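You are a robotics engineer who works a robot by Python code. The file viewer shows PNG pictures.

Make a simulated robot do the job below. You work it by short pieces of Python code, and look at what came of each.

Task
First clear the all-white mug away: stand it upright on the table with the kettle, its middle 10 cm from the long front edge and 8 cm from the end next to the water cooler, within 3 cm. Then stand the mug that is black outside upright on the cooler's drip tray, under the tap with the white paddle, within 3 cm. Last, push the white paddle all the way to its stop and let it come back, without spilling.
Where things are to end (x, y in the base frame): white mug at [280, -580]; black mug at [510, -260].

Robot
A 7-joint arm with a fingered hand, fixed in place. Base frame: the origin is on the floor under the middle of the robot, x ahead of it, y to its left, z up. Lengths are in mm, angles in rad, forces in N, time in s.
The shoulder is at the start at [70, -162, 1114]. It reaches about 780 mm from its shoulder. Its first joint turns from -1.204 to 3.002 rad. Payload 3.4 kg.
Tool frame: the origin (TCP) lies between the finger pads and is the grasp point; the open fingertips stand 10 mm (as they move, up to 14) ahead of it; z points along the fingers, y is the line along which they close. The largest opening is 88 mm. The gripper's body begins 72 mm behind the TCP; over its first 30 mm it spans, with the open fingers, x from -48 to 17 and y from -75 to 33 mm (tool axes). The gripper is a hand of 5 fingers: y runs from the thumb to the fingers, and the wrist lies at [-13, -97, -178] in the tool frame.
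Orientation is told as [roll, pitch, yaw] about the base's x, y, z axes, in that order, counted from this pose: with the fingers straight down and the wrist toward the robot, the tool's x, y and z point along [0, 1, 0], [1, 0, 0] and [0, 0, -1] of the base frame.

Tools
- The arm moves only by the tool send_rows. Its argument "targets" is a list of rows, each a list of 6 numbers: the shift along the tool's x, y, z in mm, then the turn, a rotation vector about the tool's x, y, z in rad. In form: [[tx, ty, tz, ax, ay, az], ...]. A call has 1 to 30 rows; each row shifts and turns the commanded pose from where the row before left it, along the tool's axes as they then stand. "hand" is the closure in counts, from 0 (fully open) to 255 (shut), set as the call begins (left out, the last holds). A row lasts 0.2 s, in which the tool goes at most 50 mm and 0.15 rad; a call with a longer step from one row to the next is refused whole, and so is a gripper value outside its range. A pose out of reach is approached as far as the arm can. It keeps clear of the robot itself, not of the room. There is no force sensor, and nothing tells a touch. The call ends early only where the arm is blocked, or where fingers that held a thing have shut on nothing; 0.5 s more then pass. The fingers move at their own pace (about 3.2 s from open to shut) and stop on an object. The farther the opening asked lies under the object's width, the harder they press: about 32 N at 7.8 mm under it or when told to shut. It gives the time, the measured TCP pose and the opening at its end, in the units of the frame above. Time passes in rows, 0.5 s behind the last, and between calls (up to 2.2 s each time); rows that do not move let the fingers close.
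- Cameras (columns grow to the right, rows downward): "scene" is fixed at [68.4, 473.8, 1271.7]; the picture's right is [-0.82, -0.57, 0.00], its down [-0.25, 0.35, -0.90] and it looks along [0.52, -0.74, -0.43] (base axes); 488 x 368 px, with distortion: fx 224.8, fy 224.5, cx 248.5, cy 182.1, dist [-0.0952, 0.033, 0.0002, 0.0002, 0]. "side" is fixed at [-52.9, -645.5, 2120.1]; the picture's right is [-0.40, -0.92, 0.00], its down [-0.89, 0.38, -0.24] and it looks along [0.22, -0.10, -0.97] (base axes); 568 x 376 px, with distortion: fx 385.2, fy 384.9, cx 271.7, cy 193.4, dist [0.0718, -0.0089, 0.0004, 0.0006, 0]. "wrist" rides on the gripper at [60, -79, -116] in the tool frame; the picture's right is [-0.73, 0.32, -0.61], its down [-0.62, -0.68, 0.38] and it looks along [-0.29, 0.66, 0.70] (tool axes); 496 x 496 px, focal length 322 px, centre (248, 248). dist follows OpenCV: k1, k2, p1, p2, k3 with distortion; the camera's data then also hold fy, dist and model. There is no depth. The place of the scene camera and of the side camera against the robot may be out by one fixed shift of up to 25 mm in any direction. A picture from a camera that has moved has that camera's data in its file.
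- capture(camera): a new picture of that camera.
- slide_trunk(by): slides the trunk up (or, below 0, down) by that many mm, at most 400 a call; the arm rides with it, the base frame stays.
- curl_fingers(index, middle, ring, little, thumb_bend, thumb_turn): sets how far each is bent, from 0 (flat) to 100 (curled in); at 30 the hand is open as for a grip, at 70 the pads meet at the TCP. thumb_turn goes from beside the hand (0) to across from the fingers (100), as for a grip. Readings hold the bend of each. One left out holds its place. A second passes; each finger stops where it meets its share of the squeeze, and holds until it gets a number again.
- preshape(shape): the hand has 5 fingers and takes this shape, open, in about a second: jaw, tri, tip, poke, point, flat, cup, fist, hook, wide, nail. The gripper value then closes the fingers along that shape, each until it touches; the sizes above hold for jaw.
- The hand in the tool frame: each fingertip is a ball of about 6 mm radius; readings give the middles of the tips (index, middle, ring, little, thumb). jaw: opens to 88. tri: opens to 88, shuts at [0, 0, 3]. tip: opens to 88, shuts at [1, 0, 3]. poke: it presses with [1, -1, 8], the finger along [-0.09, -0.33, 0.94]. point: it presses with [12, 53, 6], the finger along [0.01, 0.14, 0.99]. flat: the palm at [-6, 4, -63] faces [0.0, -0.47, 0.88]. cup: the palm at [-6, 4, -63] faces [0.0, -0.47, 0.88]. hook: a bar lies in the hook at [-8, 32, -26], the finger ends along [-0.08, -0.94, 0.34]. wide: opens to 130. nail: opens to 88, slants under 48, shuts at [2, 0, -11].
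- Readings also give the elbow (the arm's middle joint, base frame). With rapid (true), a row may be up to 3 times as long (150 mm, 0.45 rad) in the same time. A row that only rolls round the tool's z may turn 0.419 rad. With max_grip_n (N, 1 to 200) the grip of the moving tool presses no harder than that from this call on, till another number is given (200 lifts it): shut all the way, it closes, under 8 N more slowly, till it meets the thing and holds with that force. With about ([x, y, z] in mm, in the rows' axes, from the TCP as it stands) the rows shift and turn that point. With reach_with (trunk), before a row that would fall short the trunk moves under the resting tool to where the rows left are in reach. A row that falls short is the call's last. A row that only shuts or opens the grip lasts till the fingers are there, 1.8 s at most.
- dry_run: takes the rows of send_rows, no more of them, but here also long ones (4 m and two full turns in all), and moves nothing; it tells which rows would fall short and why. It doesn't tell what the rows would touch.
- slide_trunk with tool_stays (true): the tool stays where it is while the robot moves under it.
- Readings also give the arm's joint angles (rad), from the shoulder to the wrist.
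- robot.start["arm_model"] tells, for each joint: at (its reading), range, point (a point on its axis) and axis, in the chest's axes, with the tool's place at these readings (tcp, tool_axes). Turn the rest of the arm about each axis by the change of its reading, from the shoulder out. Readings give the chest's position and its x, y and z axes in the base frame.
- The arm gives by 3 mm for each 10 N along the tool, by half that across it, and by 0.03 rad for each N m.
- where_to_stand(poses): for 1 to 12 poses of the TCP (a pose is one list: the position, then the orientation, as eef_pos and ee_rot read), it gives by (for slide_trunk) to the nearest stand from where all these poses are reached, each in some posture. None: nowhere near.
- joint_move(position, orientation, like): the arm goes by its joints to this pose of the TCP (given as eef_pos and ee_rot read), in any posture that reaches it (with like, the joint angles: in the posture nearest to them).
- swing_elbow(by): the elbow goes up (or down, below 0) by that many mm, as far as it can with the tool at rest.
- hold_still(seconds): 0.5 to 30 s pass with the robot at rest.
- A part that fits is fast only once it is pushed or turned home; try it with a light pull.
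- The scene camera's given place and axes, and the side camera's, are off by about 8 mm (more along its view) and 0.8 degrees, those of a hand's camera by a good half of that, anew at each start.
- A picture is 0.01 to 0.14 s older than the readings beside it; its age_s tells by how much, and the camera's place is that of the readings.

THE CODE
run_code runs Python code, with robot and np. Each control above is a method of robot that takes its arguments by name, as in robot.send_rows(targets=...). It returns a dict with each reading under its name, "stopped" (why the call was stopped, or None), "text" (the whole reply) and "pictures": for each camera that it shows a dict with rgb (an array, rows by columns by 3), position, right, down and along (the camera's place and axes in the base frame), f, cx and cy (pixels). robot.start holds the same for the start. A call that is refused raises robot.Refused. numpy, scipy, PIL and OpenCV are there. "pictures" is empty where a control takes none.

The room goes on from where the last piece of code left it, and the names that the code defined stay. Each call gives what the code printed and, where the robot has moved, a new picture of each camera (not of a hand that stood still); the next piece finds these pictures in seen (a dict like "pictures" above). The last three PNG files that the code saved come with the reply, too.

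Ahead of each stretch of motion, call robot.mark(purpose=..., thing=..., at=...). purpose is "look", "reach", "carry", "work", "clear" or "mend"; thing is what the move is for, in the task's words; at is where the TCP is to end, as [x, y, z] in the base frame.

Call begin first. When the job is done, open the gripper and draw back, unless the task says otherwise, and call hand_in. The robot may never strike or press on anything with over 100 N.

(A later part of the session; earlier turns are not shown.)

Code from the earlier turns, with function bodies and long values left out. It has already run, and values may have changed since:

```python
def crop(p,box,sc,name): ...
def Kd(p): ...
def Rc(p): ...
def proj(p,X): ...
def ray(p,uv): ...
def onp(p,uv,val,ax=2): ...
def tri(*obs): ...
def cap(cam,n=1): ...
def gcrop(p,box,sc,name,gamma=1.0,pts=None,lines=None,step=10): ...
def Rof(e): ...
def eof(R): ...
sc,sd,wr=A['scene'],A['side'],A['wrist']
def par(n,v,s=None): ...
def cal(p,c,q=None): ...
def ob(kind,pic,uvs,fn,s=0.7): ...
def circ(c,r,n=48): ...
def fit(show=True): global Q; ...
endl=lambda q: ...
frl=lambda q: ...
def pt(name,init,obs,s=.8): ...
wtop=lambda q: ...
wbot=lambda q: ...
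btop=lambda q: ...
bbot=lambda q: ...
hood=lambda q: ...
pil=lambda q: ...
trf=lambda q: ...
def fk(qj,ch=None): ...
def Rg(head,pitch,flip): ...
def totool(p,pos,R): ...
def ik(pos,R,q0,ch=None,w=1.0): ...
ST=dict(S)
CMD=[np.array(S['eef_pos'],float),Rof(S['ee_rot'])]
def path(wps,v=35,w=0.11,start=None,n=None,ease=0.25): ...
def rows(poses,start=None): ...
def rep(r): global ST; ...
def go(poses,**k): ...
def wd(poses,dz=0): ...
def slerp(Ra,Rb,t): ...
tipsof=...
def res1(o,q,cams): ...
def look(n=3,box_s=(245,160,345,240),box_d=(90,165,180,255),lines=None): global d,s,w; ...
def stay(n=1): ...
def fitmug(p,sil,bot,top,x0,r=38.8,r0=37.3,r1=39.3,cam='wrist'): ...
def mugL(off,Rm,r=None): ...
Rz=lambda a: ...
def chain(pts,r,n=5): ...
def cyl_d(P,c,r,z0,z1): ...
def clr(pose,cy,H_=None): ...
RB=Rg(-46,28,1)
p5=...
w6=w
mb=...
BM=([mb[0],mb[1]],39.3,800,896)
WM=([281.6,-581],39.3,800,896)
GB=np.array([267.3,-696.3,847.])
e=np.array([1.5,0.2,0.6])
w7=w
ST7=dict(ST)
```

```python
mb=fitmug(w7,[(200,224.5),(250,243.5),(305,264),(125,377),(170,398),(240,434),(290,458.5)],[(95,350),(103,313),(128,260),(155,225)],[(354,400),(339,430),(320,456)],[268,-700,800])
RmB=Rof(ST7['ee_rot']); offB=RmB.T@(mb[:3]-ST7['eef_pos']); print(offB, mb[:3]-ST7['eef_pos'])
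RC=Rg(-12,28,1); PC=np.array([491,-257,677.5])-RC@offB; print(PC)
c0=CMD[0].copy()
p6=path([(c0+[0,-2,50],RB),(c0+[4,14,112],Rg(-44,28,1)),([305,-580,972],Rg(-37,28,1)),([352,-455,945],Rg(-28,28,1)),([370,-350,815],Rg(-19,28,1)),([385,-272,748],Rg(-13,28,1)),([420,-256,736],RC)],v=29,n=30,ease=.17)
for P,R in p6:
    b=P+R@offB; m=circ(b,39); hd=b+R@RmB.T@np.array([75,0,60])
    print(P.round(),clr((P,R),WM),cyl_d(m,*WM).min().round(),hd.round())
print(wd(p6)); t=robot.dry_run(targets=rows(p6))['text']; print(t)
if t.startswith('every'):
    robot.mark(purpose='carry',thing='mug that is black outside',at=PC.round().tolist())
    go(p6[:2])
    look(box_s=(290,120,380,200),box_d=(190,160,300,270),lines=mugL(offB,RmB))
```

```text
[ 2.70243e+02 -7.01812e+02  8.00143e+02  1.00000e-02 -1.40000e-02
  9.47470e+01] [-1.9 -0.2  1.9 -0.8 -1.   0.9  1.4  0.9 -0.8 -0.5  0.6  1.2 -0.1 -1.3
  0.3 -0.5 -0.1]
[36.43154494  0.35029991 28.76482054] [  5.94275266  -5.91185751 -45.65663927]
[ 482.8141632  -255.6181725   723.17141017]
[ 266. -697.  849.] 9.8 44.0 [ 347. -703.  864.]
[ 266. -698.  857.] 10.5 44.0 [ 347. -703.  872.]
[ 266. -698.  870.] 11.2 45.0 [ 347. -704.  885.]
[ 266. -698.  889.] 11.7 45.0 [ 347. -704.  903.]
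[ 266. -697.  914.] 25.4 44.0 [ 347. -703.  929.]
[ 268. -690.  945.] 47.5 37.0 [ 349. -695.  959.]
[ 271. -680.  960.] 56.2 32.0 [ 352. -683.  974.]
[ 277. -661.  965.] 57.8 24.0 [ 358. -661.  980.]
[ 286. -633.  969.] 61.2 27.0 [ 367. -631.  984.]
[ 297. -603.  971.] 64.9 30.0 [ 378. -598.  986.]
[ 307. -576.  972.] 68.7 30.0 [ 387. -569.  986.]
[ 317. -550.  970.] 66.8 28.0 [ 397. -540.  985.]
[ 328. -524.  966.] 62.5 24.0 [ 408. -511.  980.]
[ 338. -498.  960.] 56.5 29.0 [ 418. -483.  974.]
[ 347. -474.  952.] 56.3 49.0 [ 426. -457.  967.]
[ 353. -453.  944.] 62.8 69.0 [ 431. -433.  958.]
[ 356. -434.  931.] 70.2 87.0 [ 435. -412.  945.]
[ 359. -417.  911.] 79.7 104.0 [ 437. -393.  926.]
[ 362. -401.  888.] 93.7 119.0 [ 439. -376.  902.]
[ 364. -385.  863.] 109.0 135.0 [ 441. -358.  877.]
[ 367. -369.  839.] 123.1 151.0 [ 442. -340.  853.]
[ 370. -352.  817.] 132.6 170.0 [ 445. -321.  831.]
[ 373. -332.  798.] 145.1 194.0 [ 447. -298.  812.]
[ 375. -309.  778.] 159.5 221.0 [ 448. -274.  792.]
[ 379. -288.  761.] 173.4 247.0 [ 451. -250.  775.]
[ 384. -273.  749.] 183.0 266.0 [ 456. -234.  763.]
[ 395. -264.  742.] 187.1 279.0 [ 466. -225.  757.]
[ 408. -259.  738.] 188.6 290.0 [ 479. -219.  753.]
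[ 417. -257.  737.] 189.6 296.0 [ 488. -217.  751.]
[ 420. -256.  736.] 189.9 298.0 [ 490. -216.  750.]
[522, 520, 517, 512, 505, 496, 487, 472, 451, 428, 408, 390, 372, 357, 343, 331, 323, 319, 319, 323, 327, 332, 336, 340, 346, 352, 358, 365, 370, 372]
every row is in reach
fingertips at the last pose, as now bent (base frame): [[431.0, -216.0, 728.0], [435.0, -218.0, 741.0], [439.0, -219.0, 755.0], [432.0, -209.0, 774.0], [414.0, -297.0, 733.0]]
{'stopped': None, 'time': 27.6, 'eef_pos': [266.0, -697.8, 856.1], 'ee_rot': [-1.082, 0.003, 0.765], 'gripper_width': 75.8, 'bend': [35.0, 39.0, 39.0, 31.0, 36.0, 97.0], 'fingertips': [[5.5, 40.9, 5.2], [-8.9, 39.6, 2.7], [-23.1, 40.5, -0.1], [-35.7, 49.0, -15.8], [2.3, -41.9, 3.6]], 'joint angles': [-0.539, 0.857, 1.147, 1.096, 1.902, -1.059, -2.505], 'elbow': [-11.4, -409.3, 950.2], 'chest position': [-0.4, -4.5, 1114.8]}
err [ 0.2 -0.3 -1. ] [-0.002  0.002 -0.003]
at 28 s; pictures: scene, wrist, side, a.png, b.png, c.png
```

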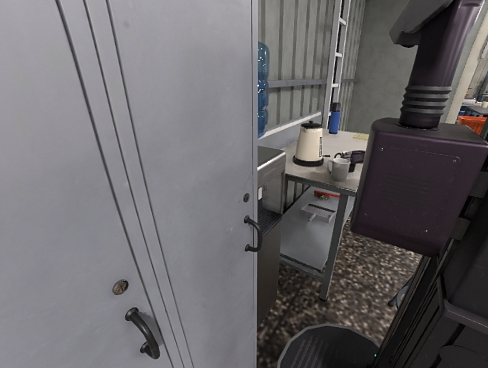

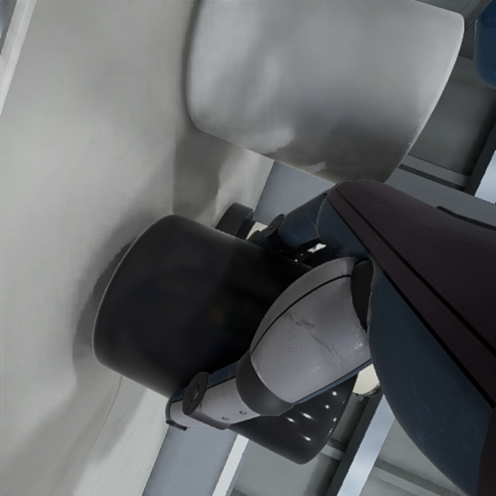

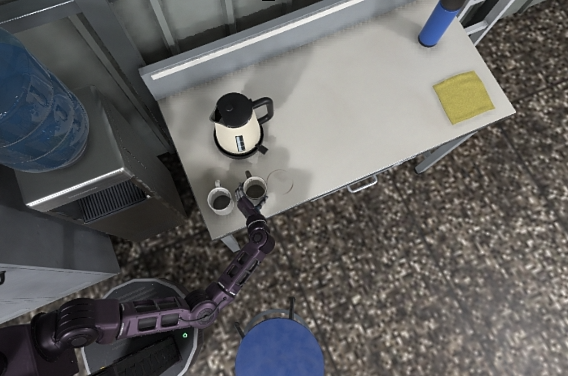

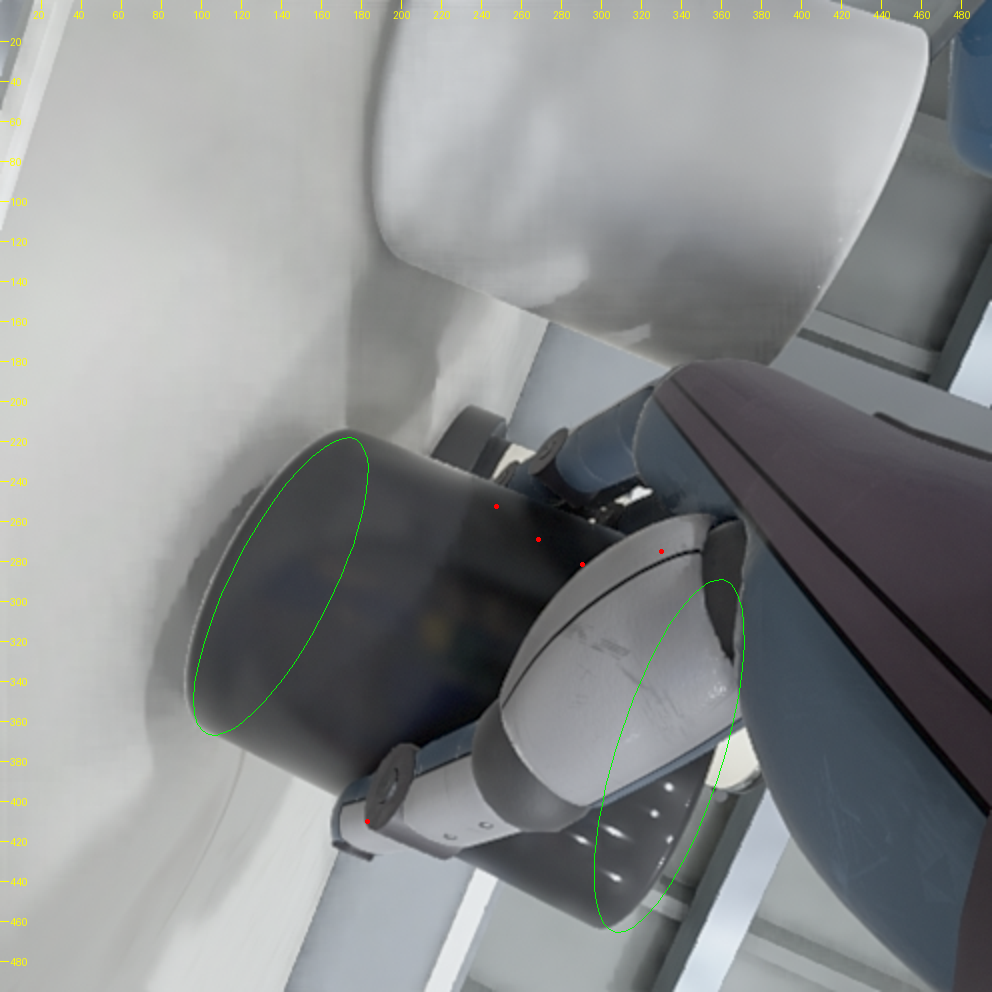

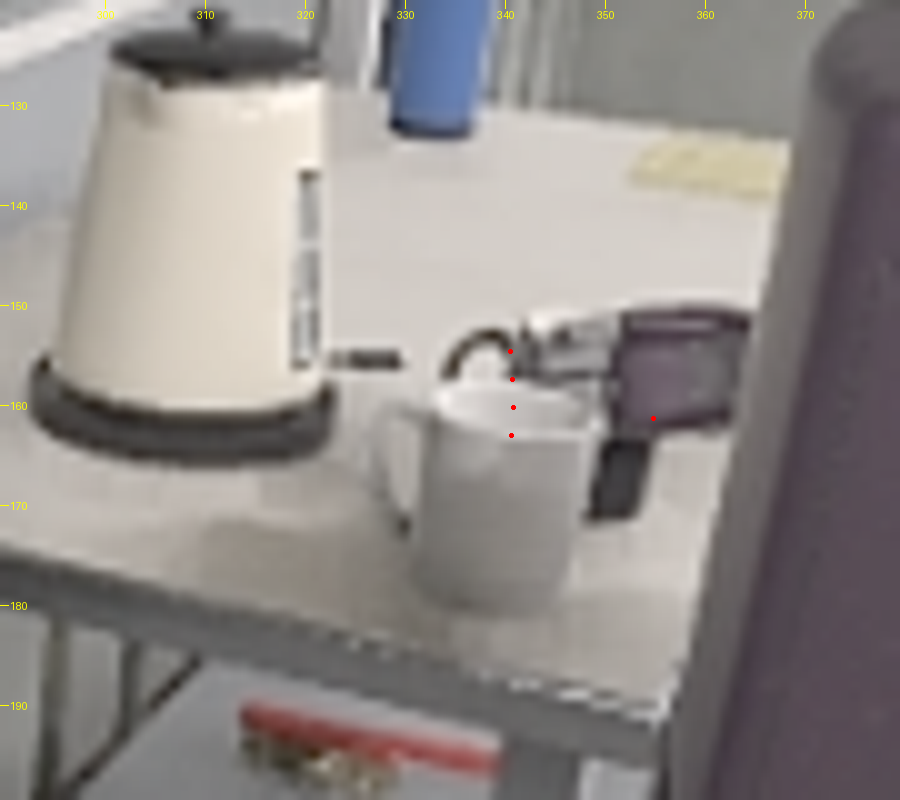

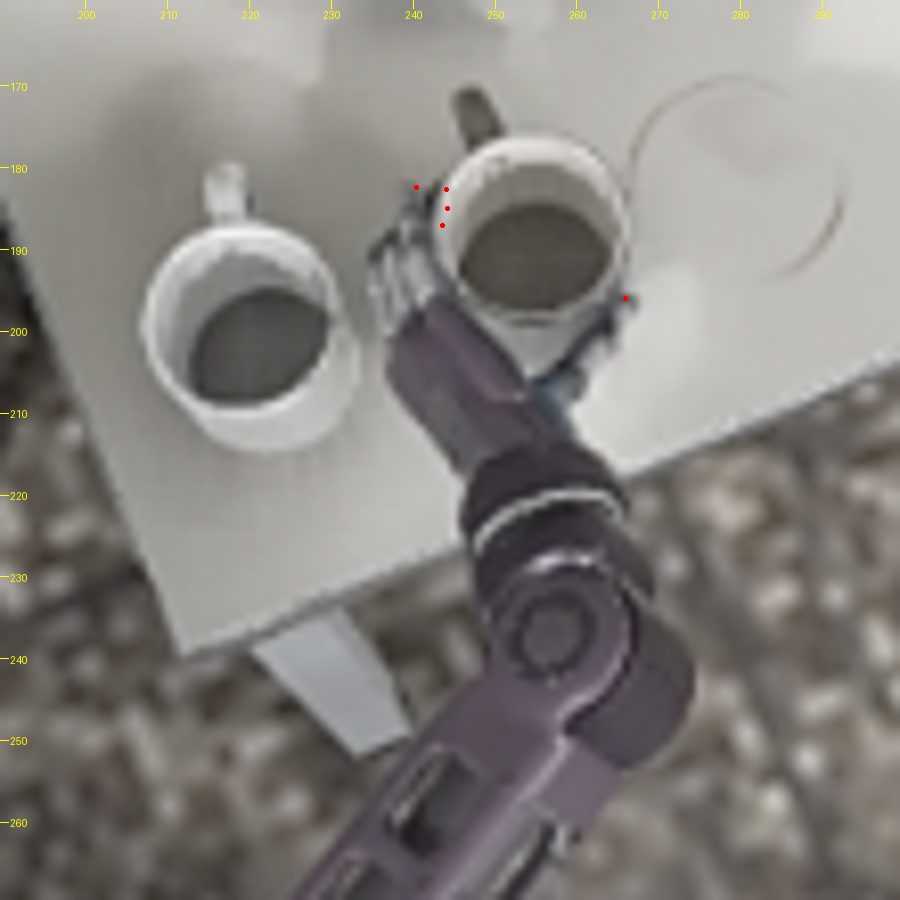

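```python
p6=path([(c0+[0,-2,55],RB),(c0+[4,14,114],Rg(-44,28,1)),([305,-580,974],Rg(-37,28,1)),([350,-455,947],Rg(-28,28,1)),([366,-350,815],Rg(-19,28,1)),([385,-272,750],Rg(-13,28,1)),([415,-257,738],RC),([448,-255.5,734],RC)],v=29,n=30,ease=.16)
print(min(clr(p,WM) for p in p6),min(cyl_d(circ(P+R@offB,39),*WM).min() for P,R in p6))
t=robot.dry_run(targets=rows(p6))['text']; print(t[:60])
NL=[circ([511.4,-256,816],8),[[533,-267,850],[533,-267,765.5],[533,-245,765.5],[533,-245,850]],[[450,-80,676],[450,-320,676]],[[467,-326.4,680],[467,-326.4,800]]]
if t.startswith('every'):
    go(p6)
    look(box_s=(245,160,325,240),lines=mugL(offB,RmB)+NL,n=5); w8=w;ST8=dict(ST)
```

```text
10.7 26.197925688097218
every row is in reach
fingertips at the last pose, as now be
{'stopped': None, 'time': 34.7, 'eef_pos': [448.1, -255.2, 731.5], 'ee_rot': [-1.08, 0.003, 1.359], 'gripper_width': 76.2, 'bend': [35.0, 38.0, 39.0, 31.0, 40.0, 98.0], 'fingertips': [[4.7, 42.1, 5.7], [-8.8, 40.4, 3.7], [-22.8, 41.1, -0.4], [-35.7, 49.0, -15.8], [1.4, -40.7, 3.3]], 'joint angles': [-0.298, 0.515, 0.108, 1.866, 1.318, -0.586, -2.143], 'elbow': [17.6, -314.2, 849.3], 'chest position': [0.3, -2.1, 1113.1]}
err [ 0.1  0.3 -2.5] [-0.002  0.003 -0.002]
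at 35 s; pictures: scene, wrist, side, a.png, b.png, c.png
```

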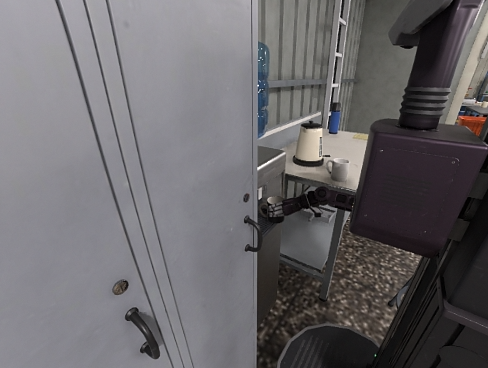

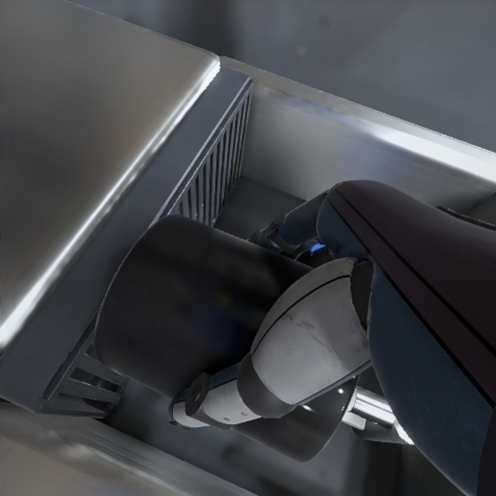

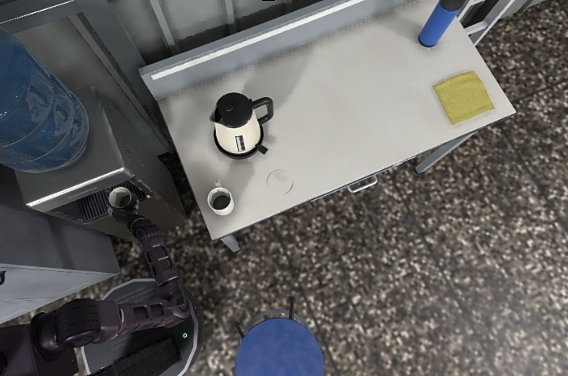

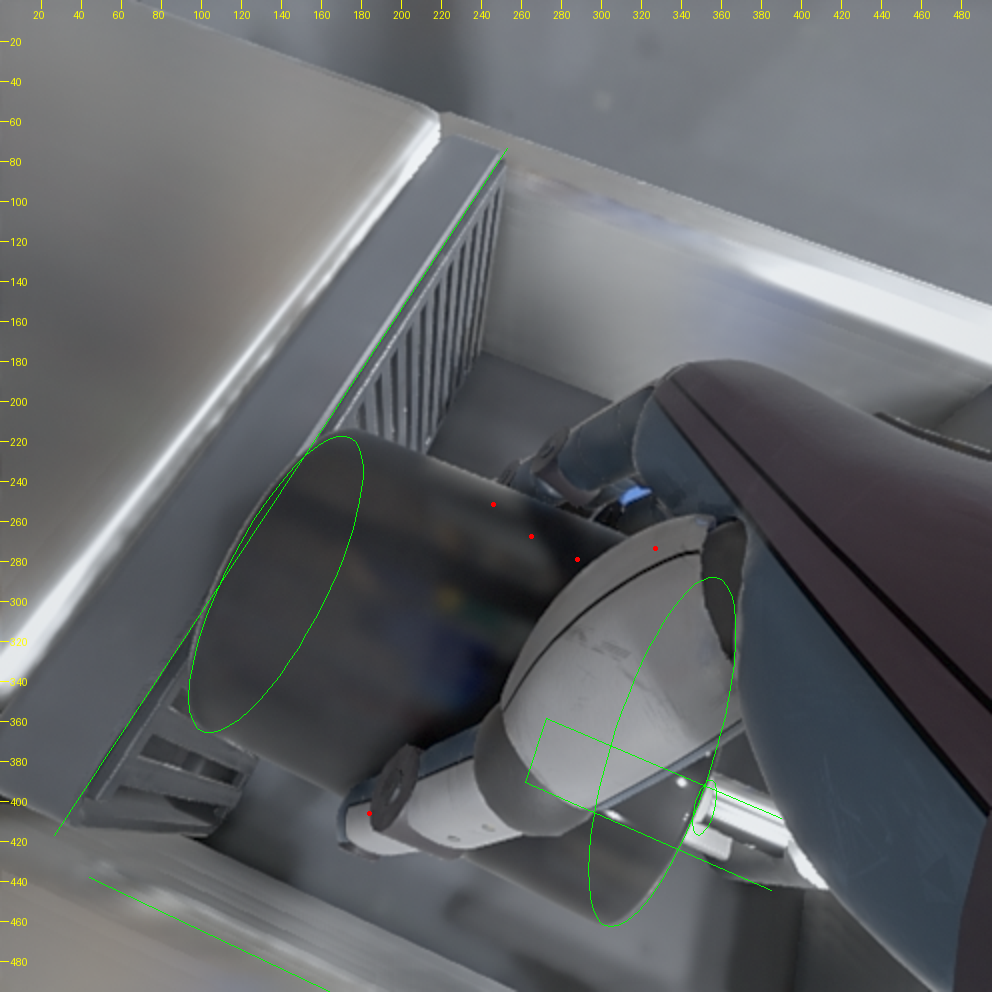

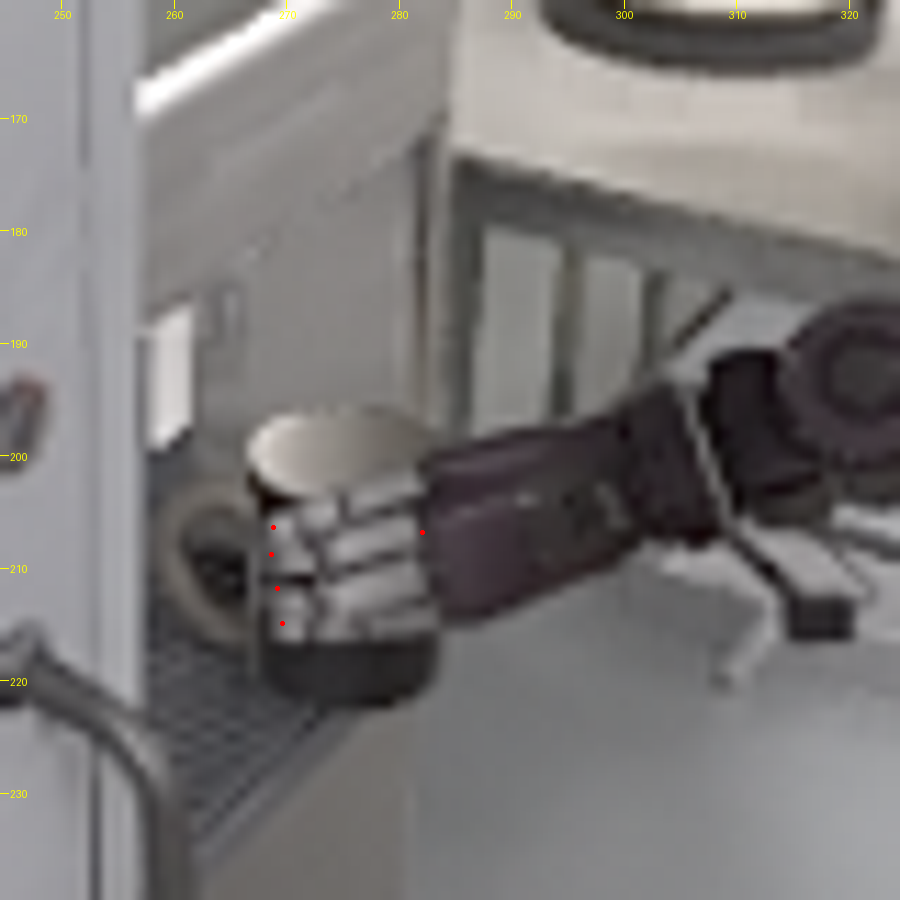

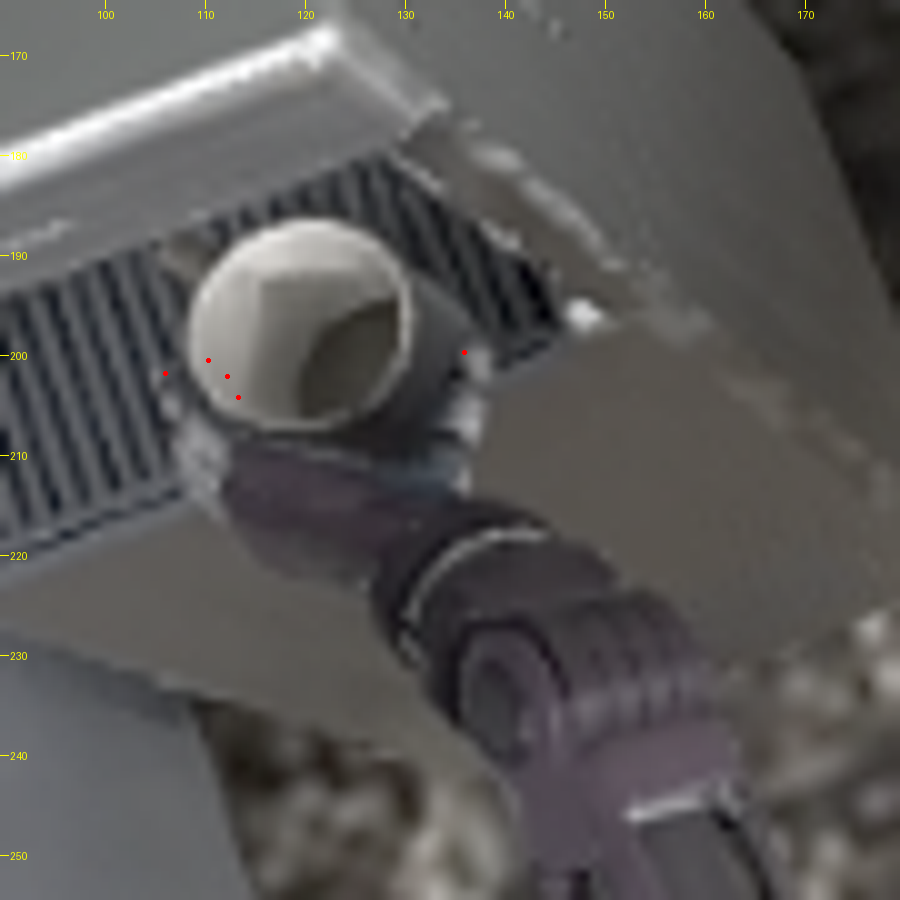

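```python
gcrop(cal(w8,'wrist'),(320,360,430,460),8,'a.png',0.8)
gcrop(cal(s,'scene'),(250,178,290,226),18,'b.png',0.8,lines=mugL(offB,RmB)+NL,step=5)
gcrop(cal(wr,'wrist'),(45,70,115,145),12,'c.png',0.8,step=5)
print(onp(cal(d,'side'),(119.3,196.8),781), np.array(ST['eef_pos'])+Rof(ST['ee_rot'])@offB)
```

```text
[ 456.53979036 -258.51491473  781.        ] [ 456.15977407 -256.71491562  685.81039341]
at 35 s; pictures: a.png, b.png, c.png
```

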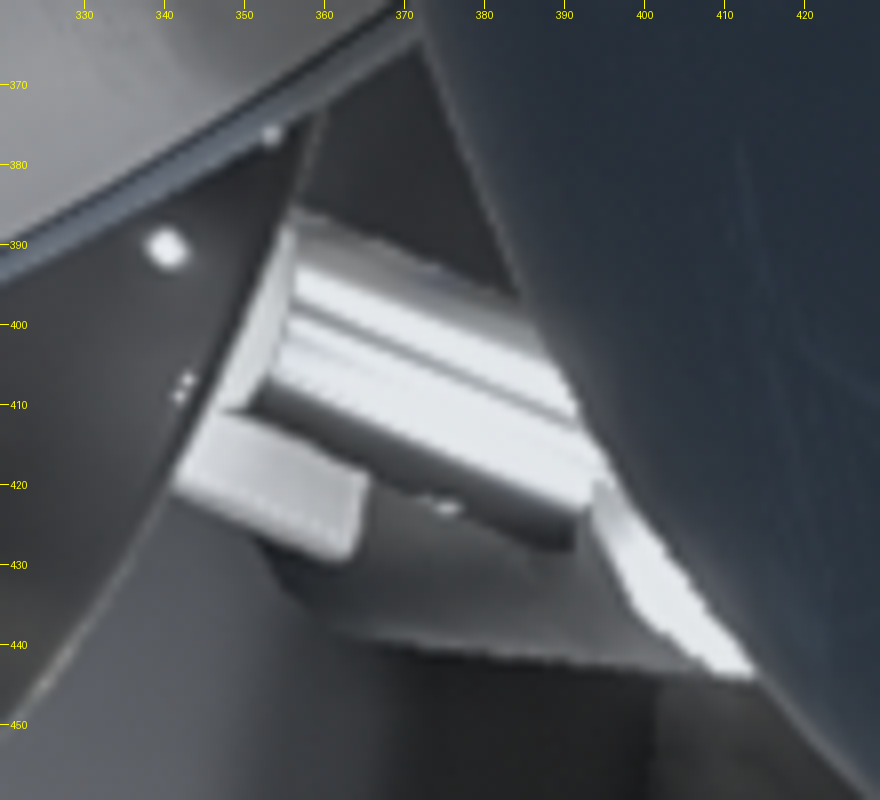

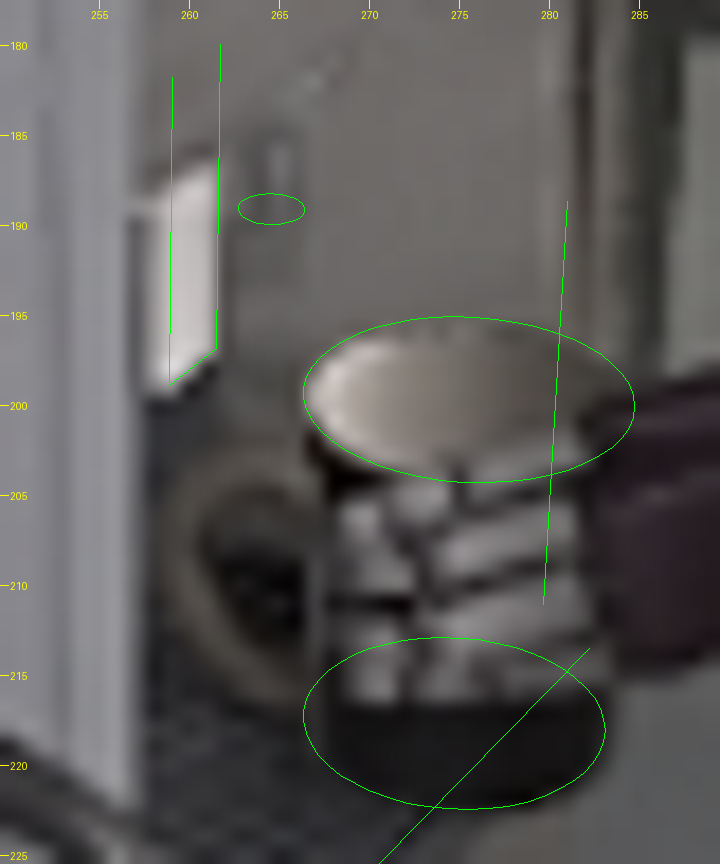

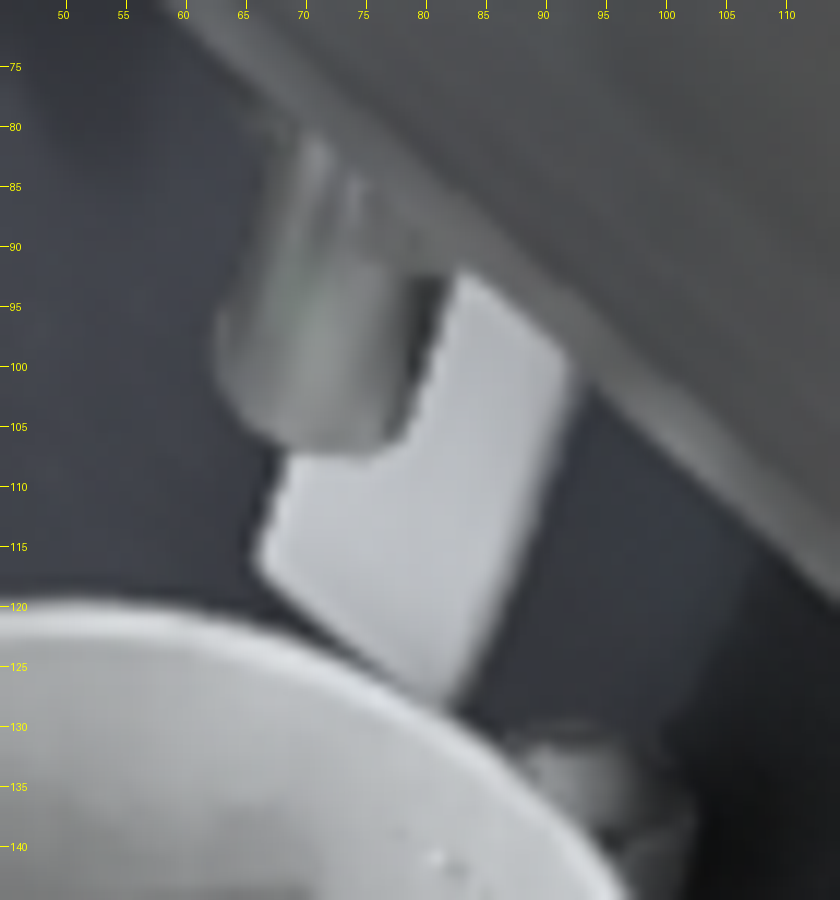

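```python
e=np.array(ST['eef_pos'])-CMD[0]
PC=np.array([482.3,-254.5,722.5])
go(path([(PC-e+[-5,0,7],RC),(PC-e,RC)],n=8,ease=.45))
look(box_s=(245,170,305,230),lines=mugL(offB,RmB)+NL,n=4); w9=w;ST9=dict(ST)
```

```text
{'stopped': None, 'time': 36.7, 'eef_pos': [482.4, -254.3, 724.3], 'ee_rot': [-1.081, 0.003, 1.36], 'gripper_width': 76.2, 'bend': [35.0, 38.0, 38.0, 31.0, 40.0, 98.0], 'fingertips': [[4.7, 42.1, 5.7], [-8.8, 40.4, 3.7], [-22.8, 41.1, -0.4], [-35.7, 49.0, -15.8], [-0.2, -41.3, 2.7]], 'joint angles': [-0.171, 0.51, 0.051, 1.745, 1.326, -0.59, -2.169], 'elbow': [51.1, -313.4, 843.2], 'chest position': [0.1, -1.9, 1113.2]}
err [ 0.2  0.5 -0.7] [-0.003  0.002 -0.001]
at 37 s; pictures: scene, wrist, side, a.png, b.png, c.png
```

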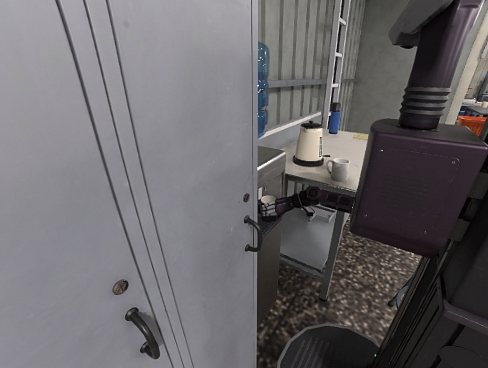

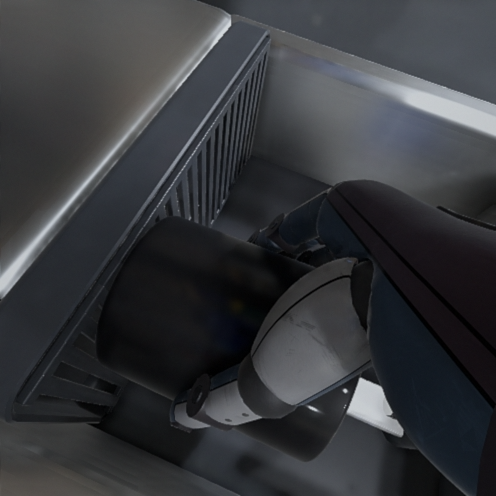

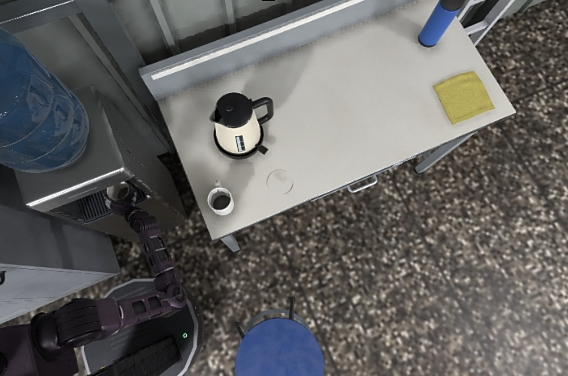

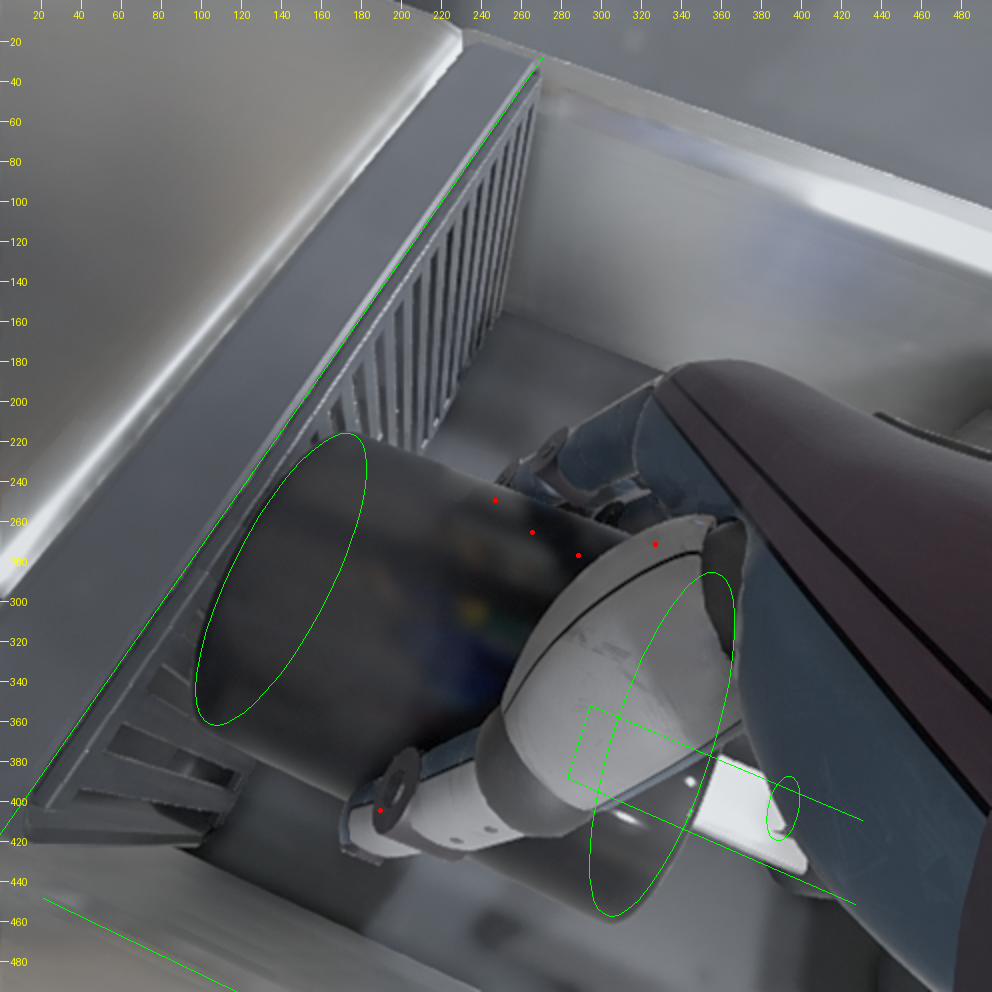

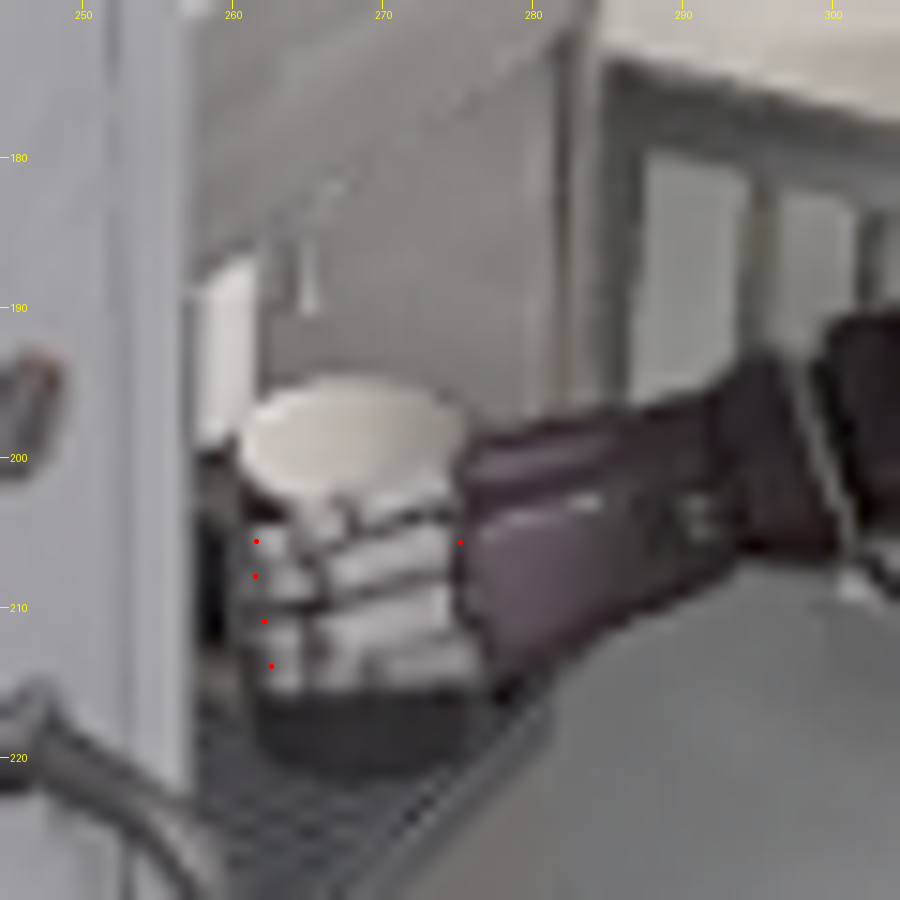

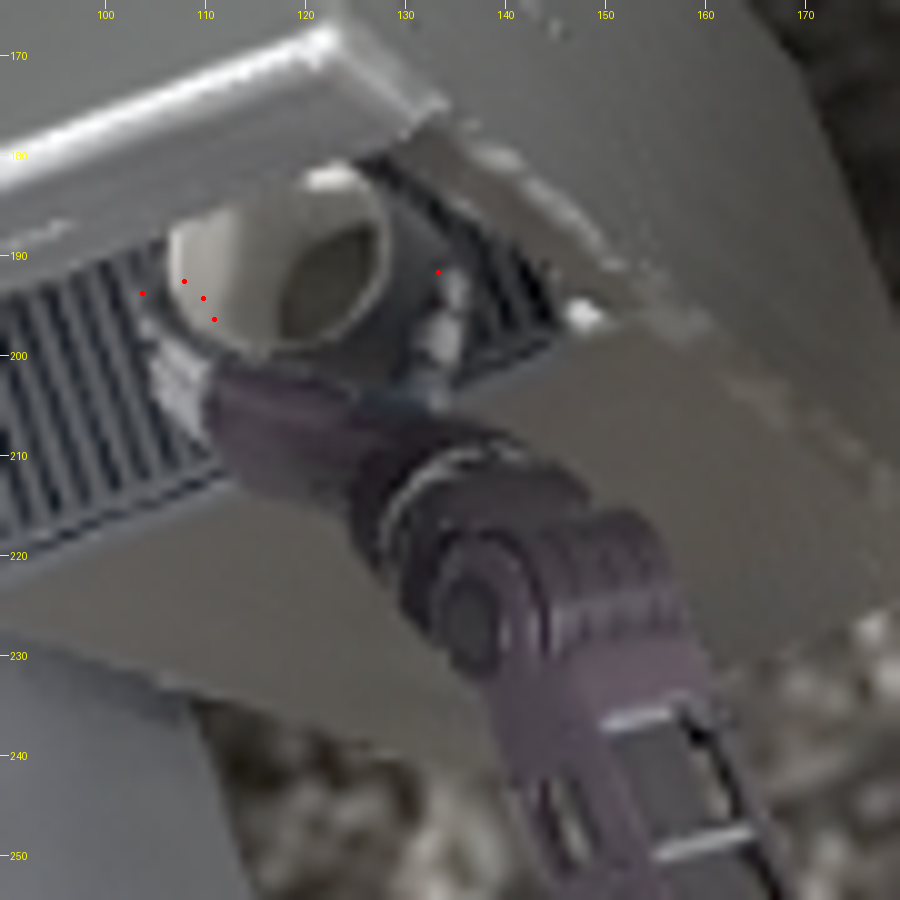

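```python
BT=([490.5,-256.5],39.3,677,773)
for hd,pi in ((-72,25),(-78,25),(-72,15)):
    RP=Rg(hd,pi,1); tipT=np.array([5,77,-13.])
    pre=np.array([464,-206,796])-RP@tipT
    p7=path([([440,-246,728],RC),([404,-240,752],Rg(-30,28,1)),(pre,RP)],v=22,w=.12)
    pp=path([(np.array([520,-248,792])-RP@tipT,RP),(np.array([555,-252,792])-RP@tipT,RP)],start=p7[-1],n=8)
    print(hd,pi,pre.round(),len(p7),[clr(p,BT) for p in p7],wd(p7+pp))
    print(robot.dry_run(targets=rows(p7+pp))['text'])
    q=np.array(ST['joint angles'])
    for P,R in p7+pp: q,er=ik(P,R,q)
    print(q.round(2),er,fk(q)[2][[3,5]].round().tolist())
```

```text
-72 25 [ 395. -243.  795.] 15 [8.4, 10.1, 14.4, 22.9, 30.1, 32.3, 29.0, 25.4, 23.7, 22.2, 20.6, 17.2, 15.7, 15.3, 15.3] [410, 404, 394, 382, 360, 333, 315, 304, 295, 290, 289, 291, 294, 297, 298, 299, 305, 315, 325, 336, 348, 358, 362]
every row is in reach
fingertips at the last pose, as now bent (base frame): [[527.0, -279.0, 782.0], [528.0, -284.0, 796.0], [528.0, -286.0, 810.0], [533.0, -274.0, 829.0], [447.0, -305.0, 788.0]]
[ 0.01 -0.23  0.23  1.98 -0.59 -0.74 -0.95] 0.00014135908677623233 [[102.0, -98.0, 812.0], [346.0, -171.0, 878.0]]
-78 25 [ 392. -236.  795.] 16 [8.3, 10.0, 13.9, 22.0, 29.4, 31.9, 29.6, 26.8, 25.3, 25.1, 23.2, 21.4, 18.8, 17.6, 17.1, 17.0] [410, 404, 395, 383, 362, 334, 316, 304, 295, 290, 289, 291, 297, 302, 306, 307, 309, 314, 322, 332, 343, 356, 366, 369]
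every row is in reach
fingertips at the last pose, as now bent (base frame): [[525.0, -275.0, 783.0], [525.0, -280.0, 796.0], [525.0, -283.0, 810.0], [531.0, -271.0, 829.0], [443.0, -293.0, 788.0]]
[ 0.03 -0.24  0.16  1.94 -0.81 -0.81 -0.74] 0.00014801245388045033 [[107.0, -94.0, 814.0], [355.0, -149.0, 878.0]]
-72 15 [ 395. -243.  797.] 15 [8.4, 10.2, 14.7, 23.4, 30.5, 32.2, 28.6, 25.4, 24.5, 22.6, 20.4, 17.2, 16.3, 16.5, 16.6] [410, 403, 393, 381, 358, 330, 314, 303, 296, 294, 297, 303, 311, 316, 318, 319, 324, 332, 342, 352, 363, 373, 376]
every row is in reach
fingertips at the last pose, as now bent (base frame): [[527.0, -279.0, 786.0], [527.0, -282.0, 799.0], [527.0, -282.0, 814.0], [531.0, -267.0, 831.0], [447.0, -305.0, 791.0]]
[-0.03 -0.21  0.18  1.91 -0.86 -0.58 -0.77] 0.00015185975576669113 [[89.0, -101.0, 811.0], [342.0, -159.0, 852.0]]
at 37 s; pictures: scene, wrist, side
```

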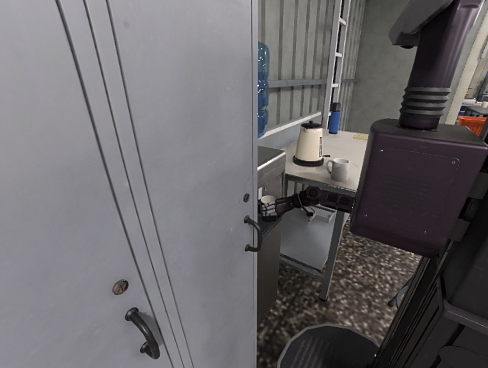

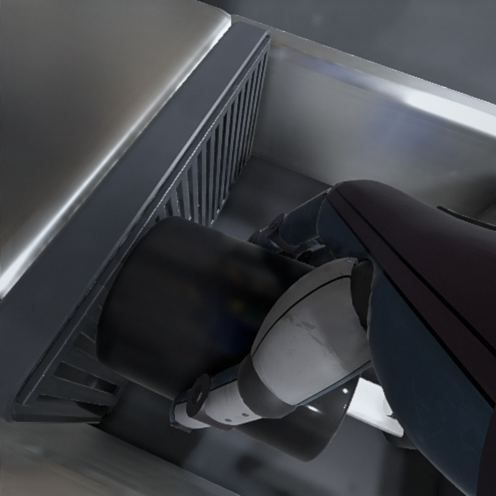

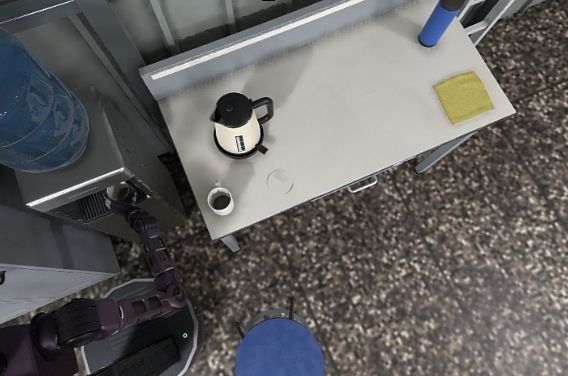

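```python
RP=Rg(-74,25,1); pre=np.array([464,-206,797])-RP@tipT
p7=path([([440,-246,728],RC),([404,-240,752],Rg(-30,28,1)),(pre,RP)],v=22,w=.12)
robot.mark(purpose='clear',thing='mug that is black outside',at=pre.round().tolist())
go(stay(1),hand=62)
if ST['gripper_width']>90:
    go(p7)
    if not ST['stopped']:
        robot.mark(purpose='reach',thing='white paddle',at=(np.array([520,-248,792])-RP@tipT).round().tolist())
        rep(robot.curl_fingers(index=8,middle=92,ring=92,little=92))
BL=[circ([490.5,-256.5,773],39.3),circ([490.5,-256.5,680],37.3)]
look(box_s=(245,160,335,240),lines=BL+NL,n=4); w10=w;ST10=dict(ST); print(tipsof(ST).round(1))
```

```text
{'stopped': None, 'time': 38.3, 'eef_pos': [482.3, -254.2, 723.3], 'ee_rot': [-1.081, 0.003, 1.36], 'gripper_width': 94.9, 'bend': [28.0, 27.0, 26.0, 22.0, 14.0, 97.0], 'fingertips': [[5.1, 51.7, 0.7], [-9.8, 54.7, 1.2], [-24.0, 55.1, -3.0], [-36.5, 52.8, -20.5], [-0.1, -56.4, -1.9]], 'joint angles': [-0.169, 0.508, 0.049, 1.742, 1.328, -0.588, -2.173], 'elbow': [52.9, -312.2, 843.2], 'chest position': [0.1, -1.8, 1113.1]}
err [ 0.1  0.6 -1.7] [-0.003  0.002 -0.001]
{'stopped': None, 'time': 43.6, 'eef_pos': [394.9, -240.0, 795.7], 'ee_rot': [-1.135, -0.001, 0.286], 'gripper_width': 94.9, 'bend': [28.0, 27.0, 26.0, 22.0, 14.0, 97.0], 'fingertips': [[4.5, 50.9, 0.0], [-9.8, 54.7, 1.2], [-24.0, 55.1, -3.0], [-36.5, 52.8, -20.5], [-0.1, -56.4, -1.9]], 'joint angles': [-0.257, 0.141, -0.281, 2.244, -0.895, -1.162, -0.361], 'elbow': [20.4, -193.2, 810.2], 'chest position': [1.1, -1.9, 1112.9]}
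err [ 1.1  0.6 -0.3] [-0.    -0.001  0.007]
{'stopped': None, 'time': 44.9, 'eef_pos': [394.9, -239.9, 795.8], 'ee_rot': [-1.135, -0.001, 0.286], 'gripper_width': 108.7, 'bend': [13.0, 75.0, 74.0, 71.0, 13.0, 98.0], 'fingertips': [[8.6, 66.5, -6.2], [-9.2, 1.8, -8.3], [-21.3, 0.0, -9.2], [-34.0, 5.2, -9.3], [-0.1, -56.4, -1.9]], 'joint angles': [-0.258, 0.141, -0.279, 2.246, -0.894, -1.161, -0.361], 'elbow': [20.4, -193.2, 810.2], 'chest position': [1.1, -1.9, 1113.0]}
err [ 1.1  0.7 -0.2] [-0.    -0.001  0.007]
[[ 456.1 -212.3  790.7]
 [ 395.6 -235.9  807.6]
 [ 395.1 -240.5  819. ]
 [ 401.5 -244.1  830.6]
 [ 340.3 -254.2  796.6]]
at 45 s; pictures: scene, wrist, side, a.png, b.png, c.png
```

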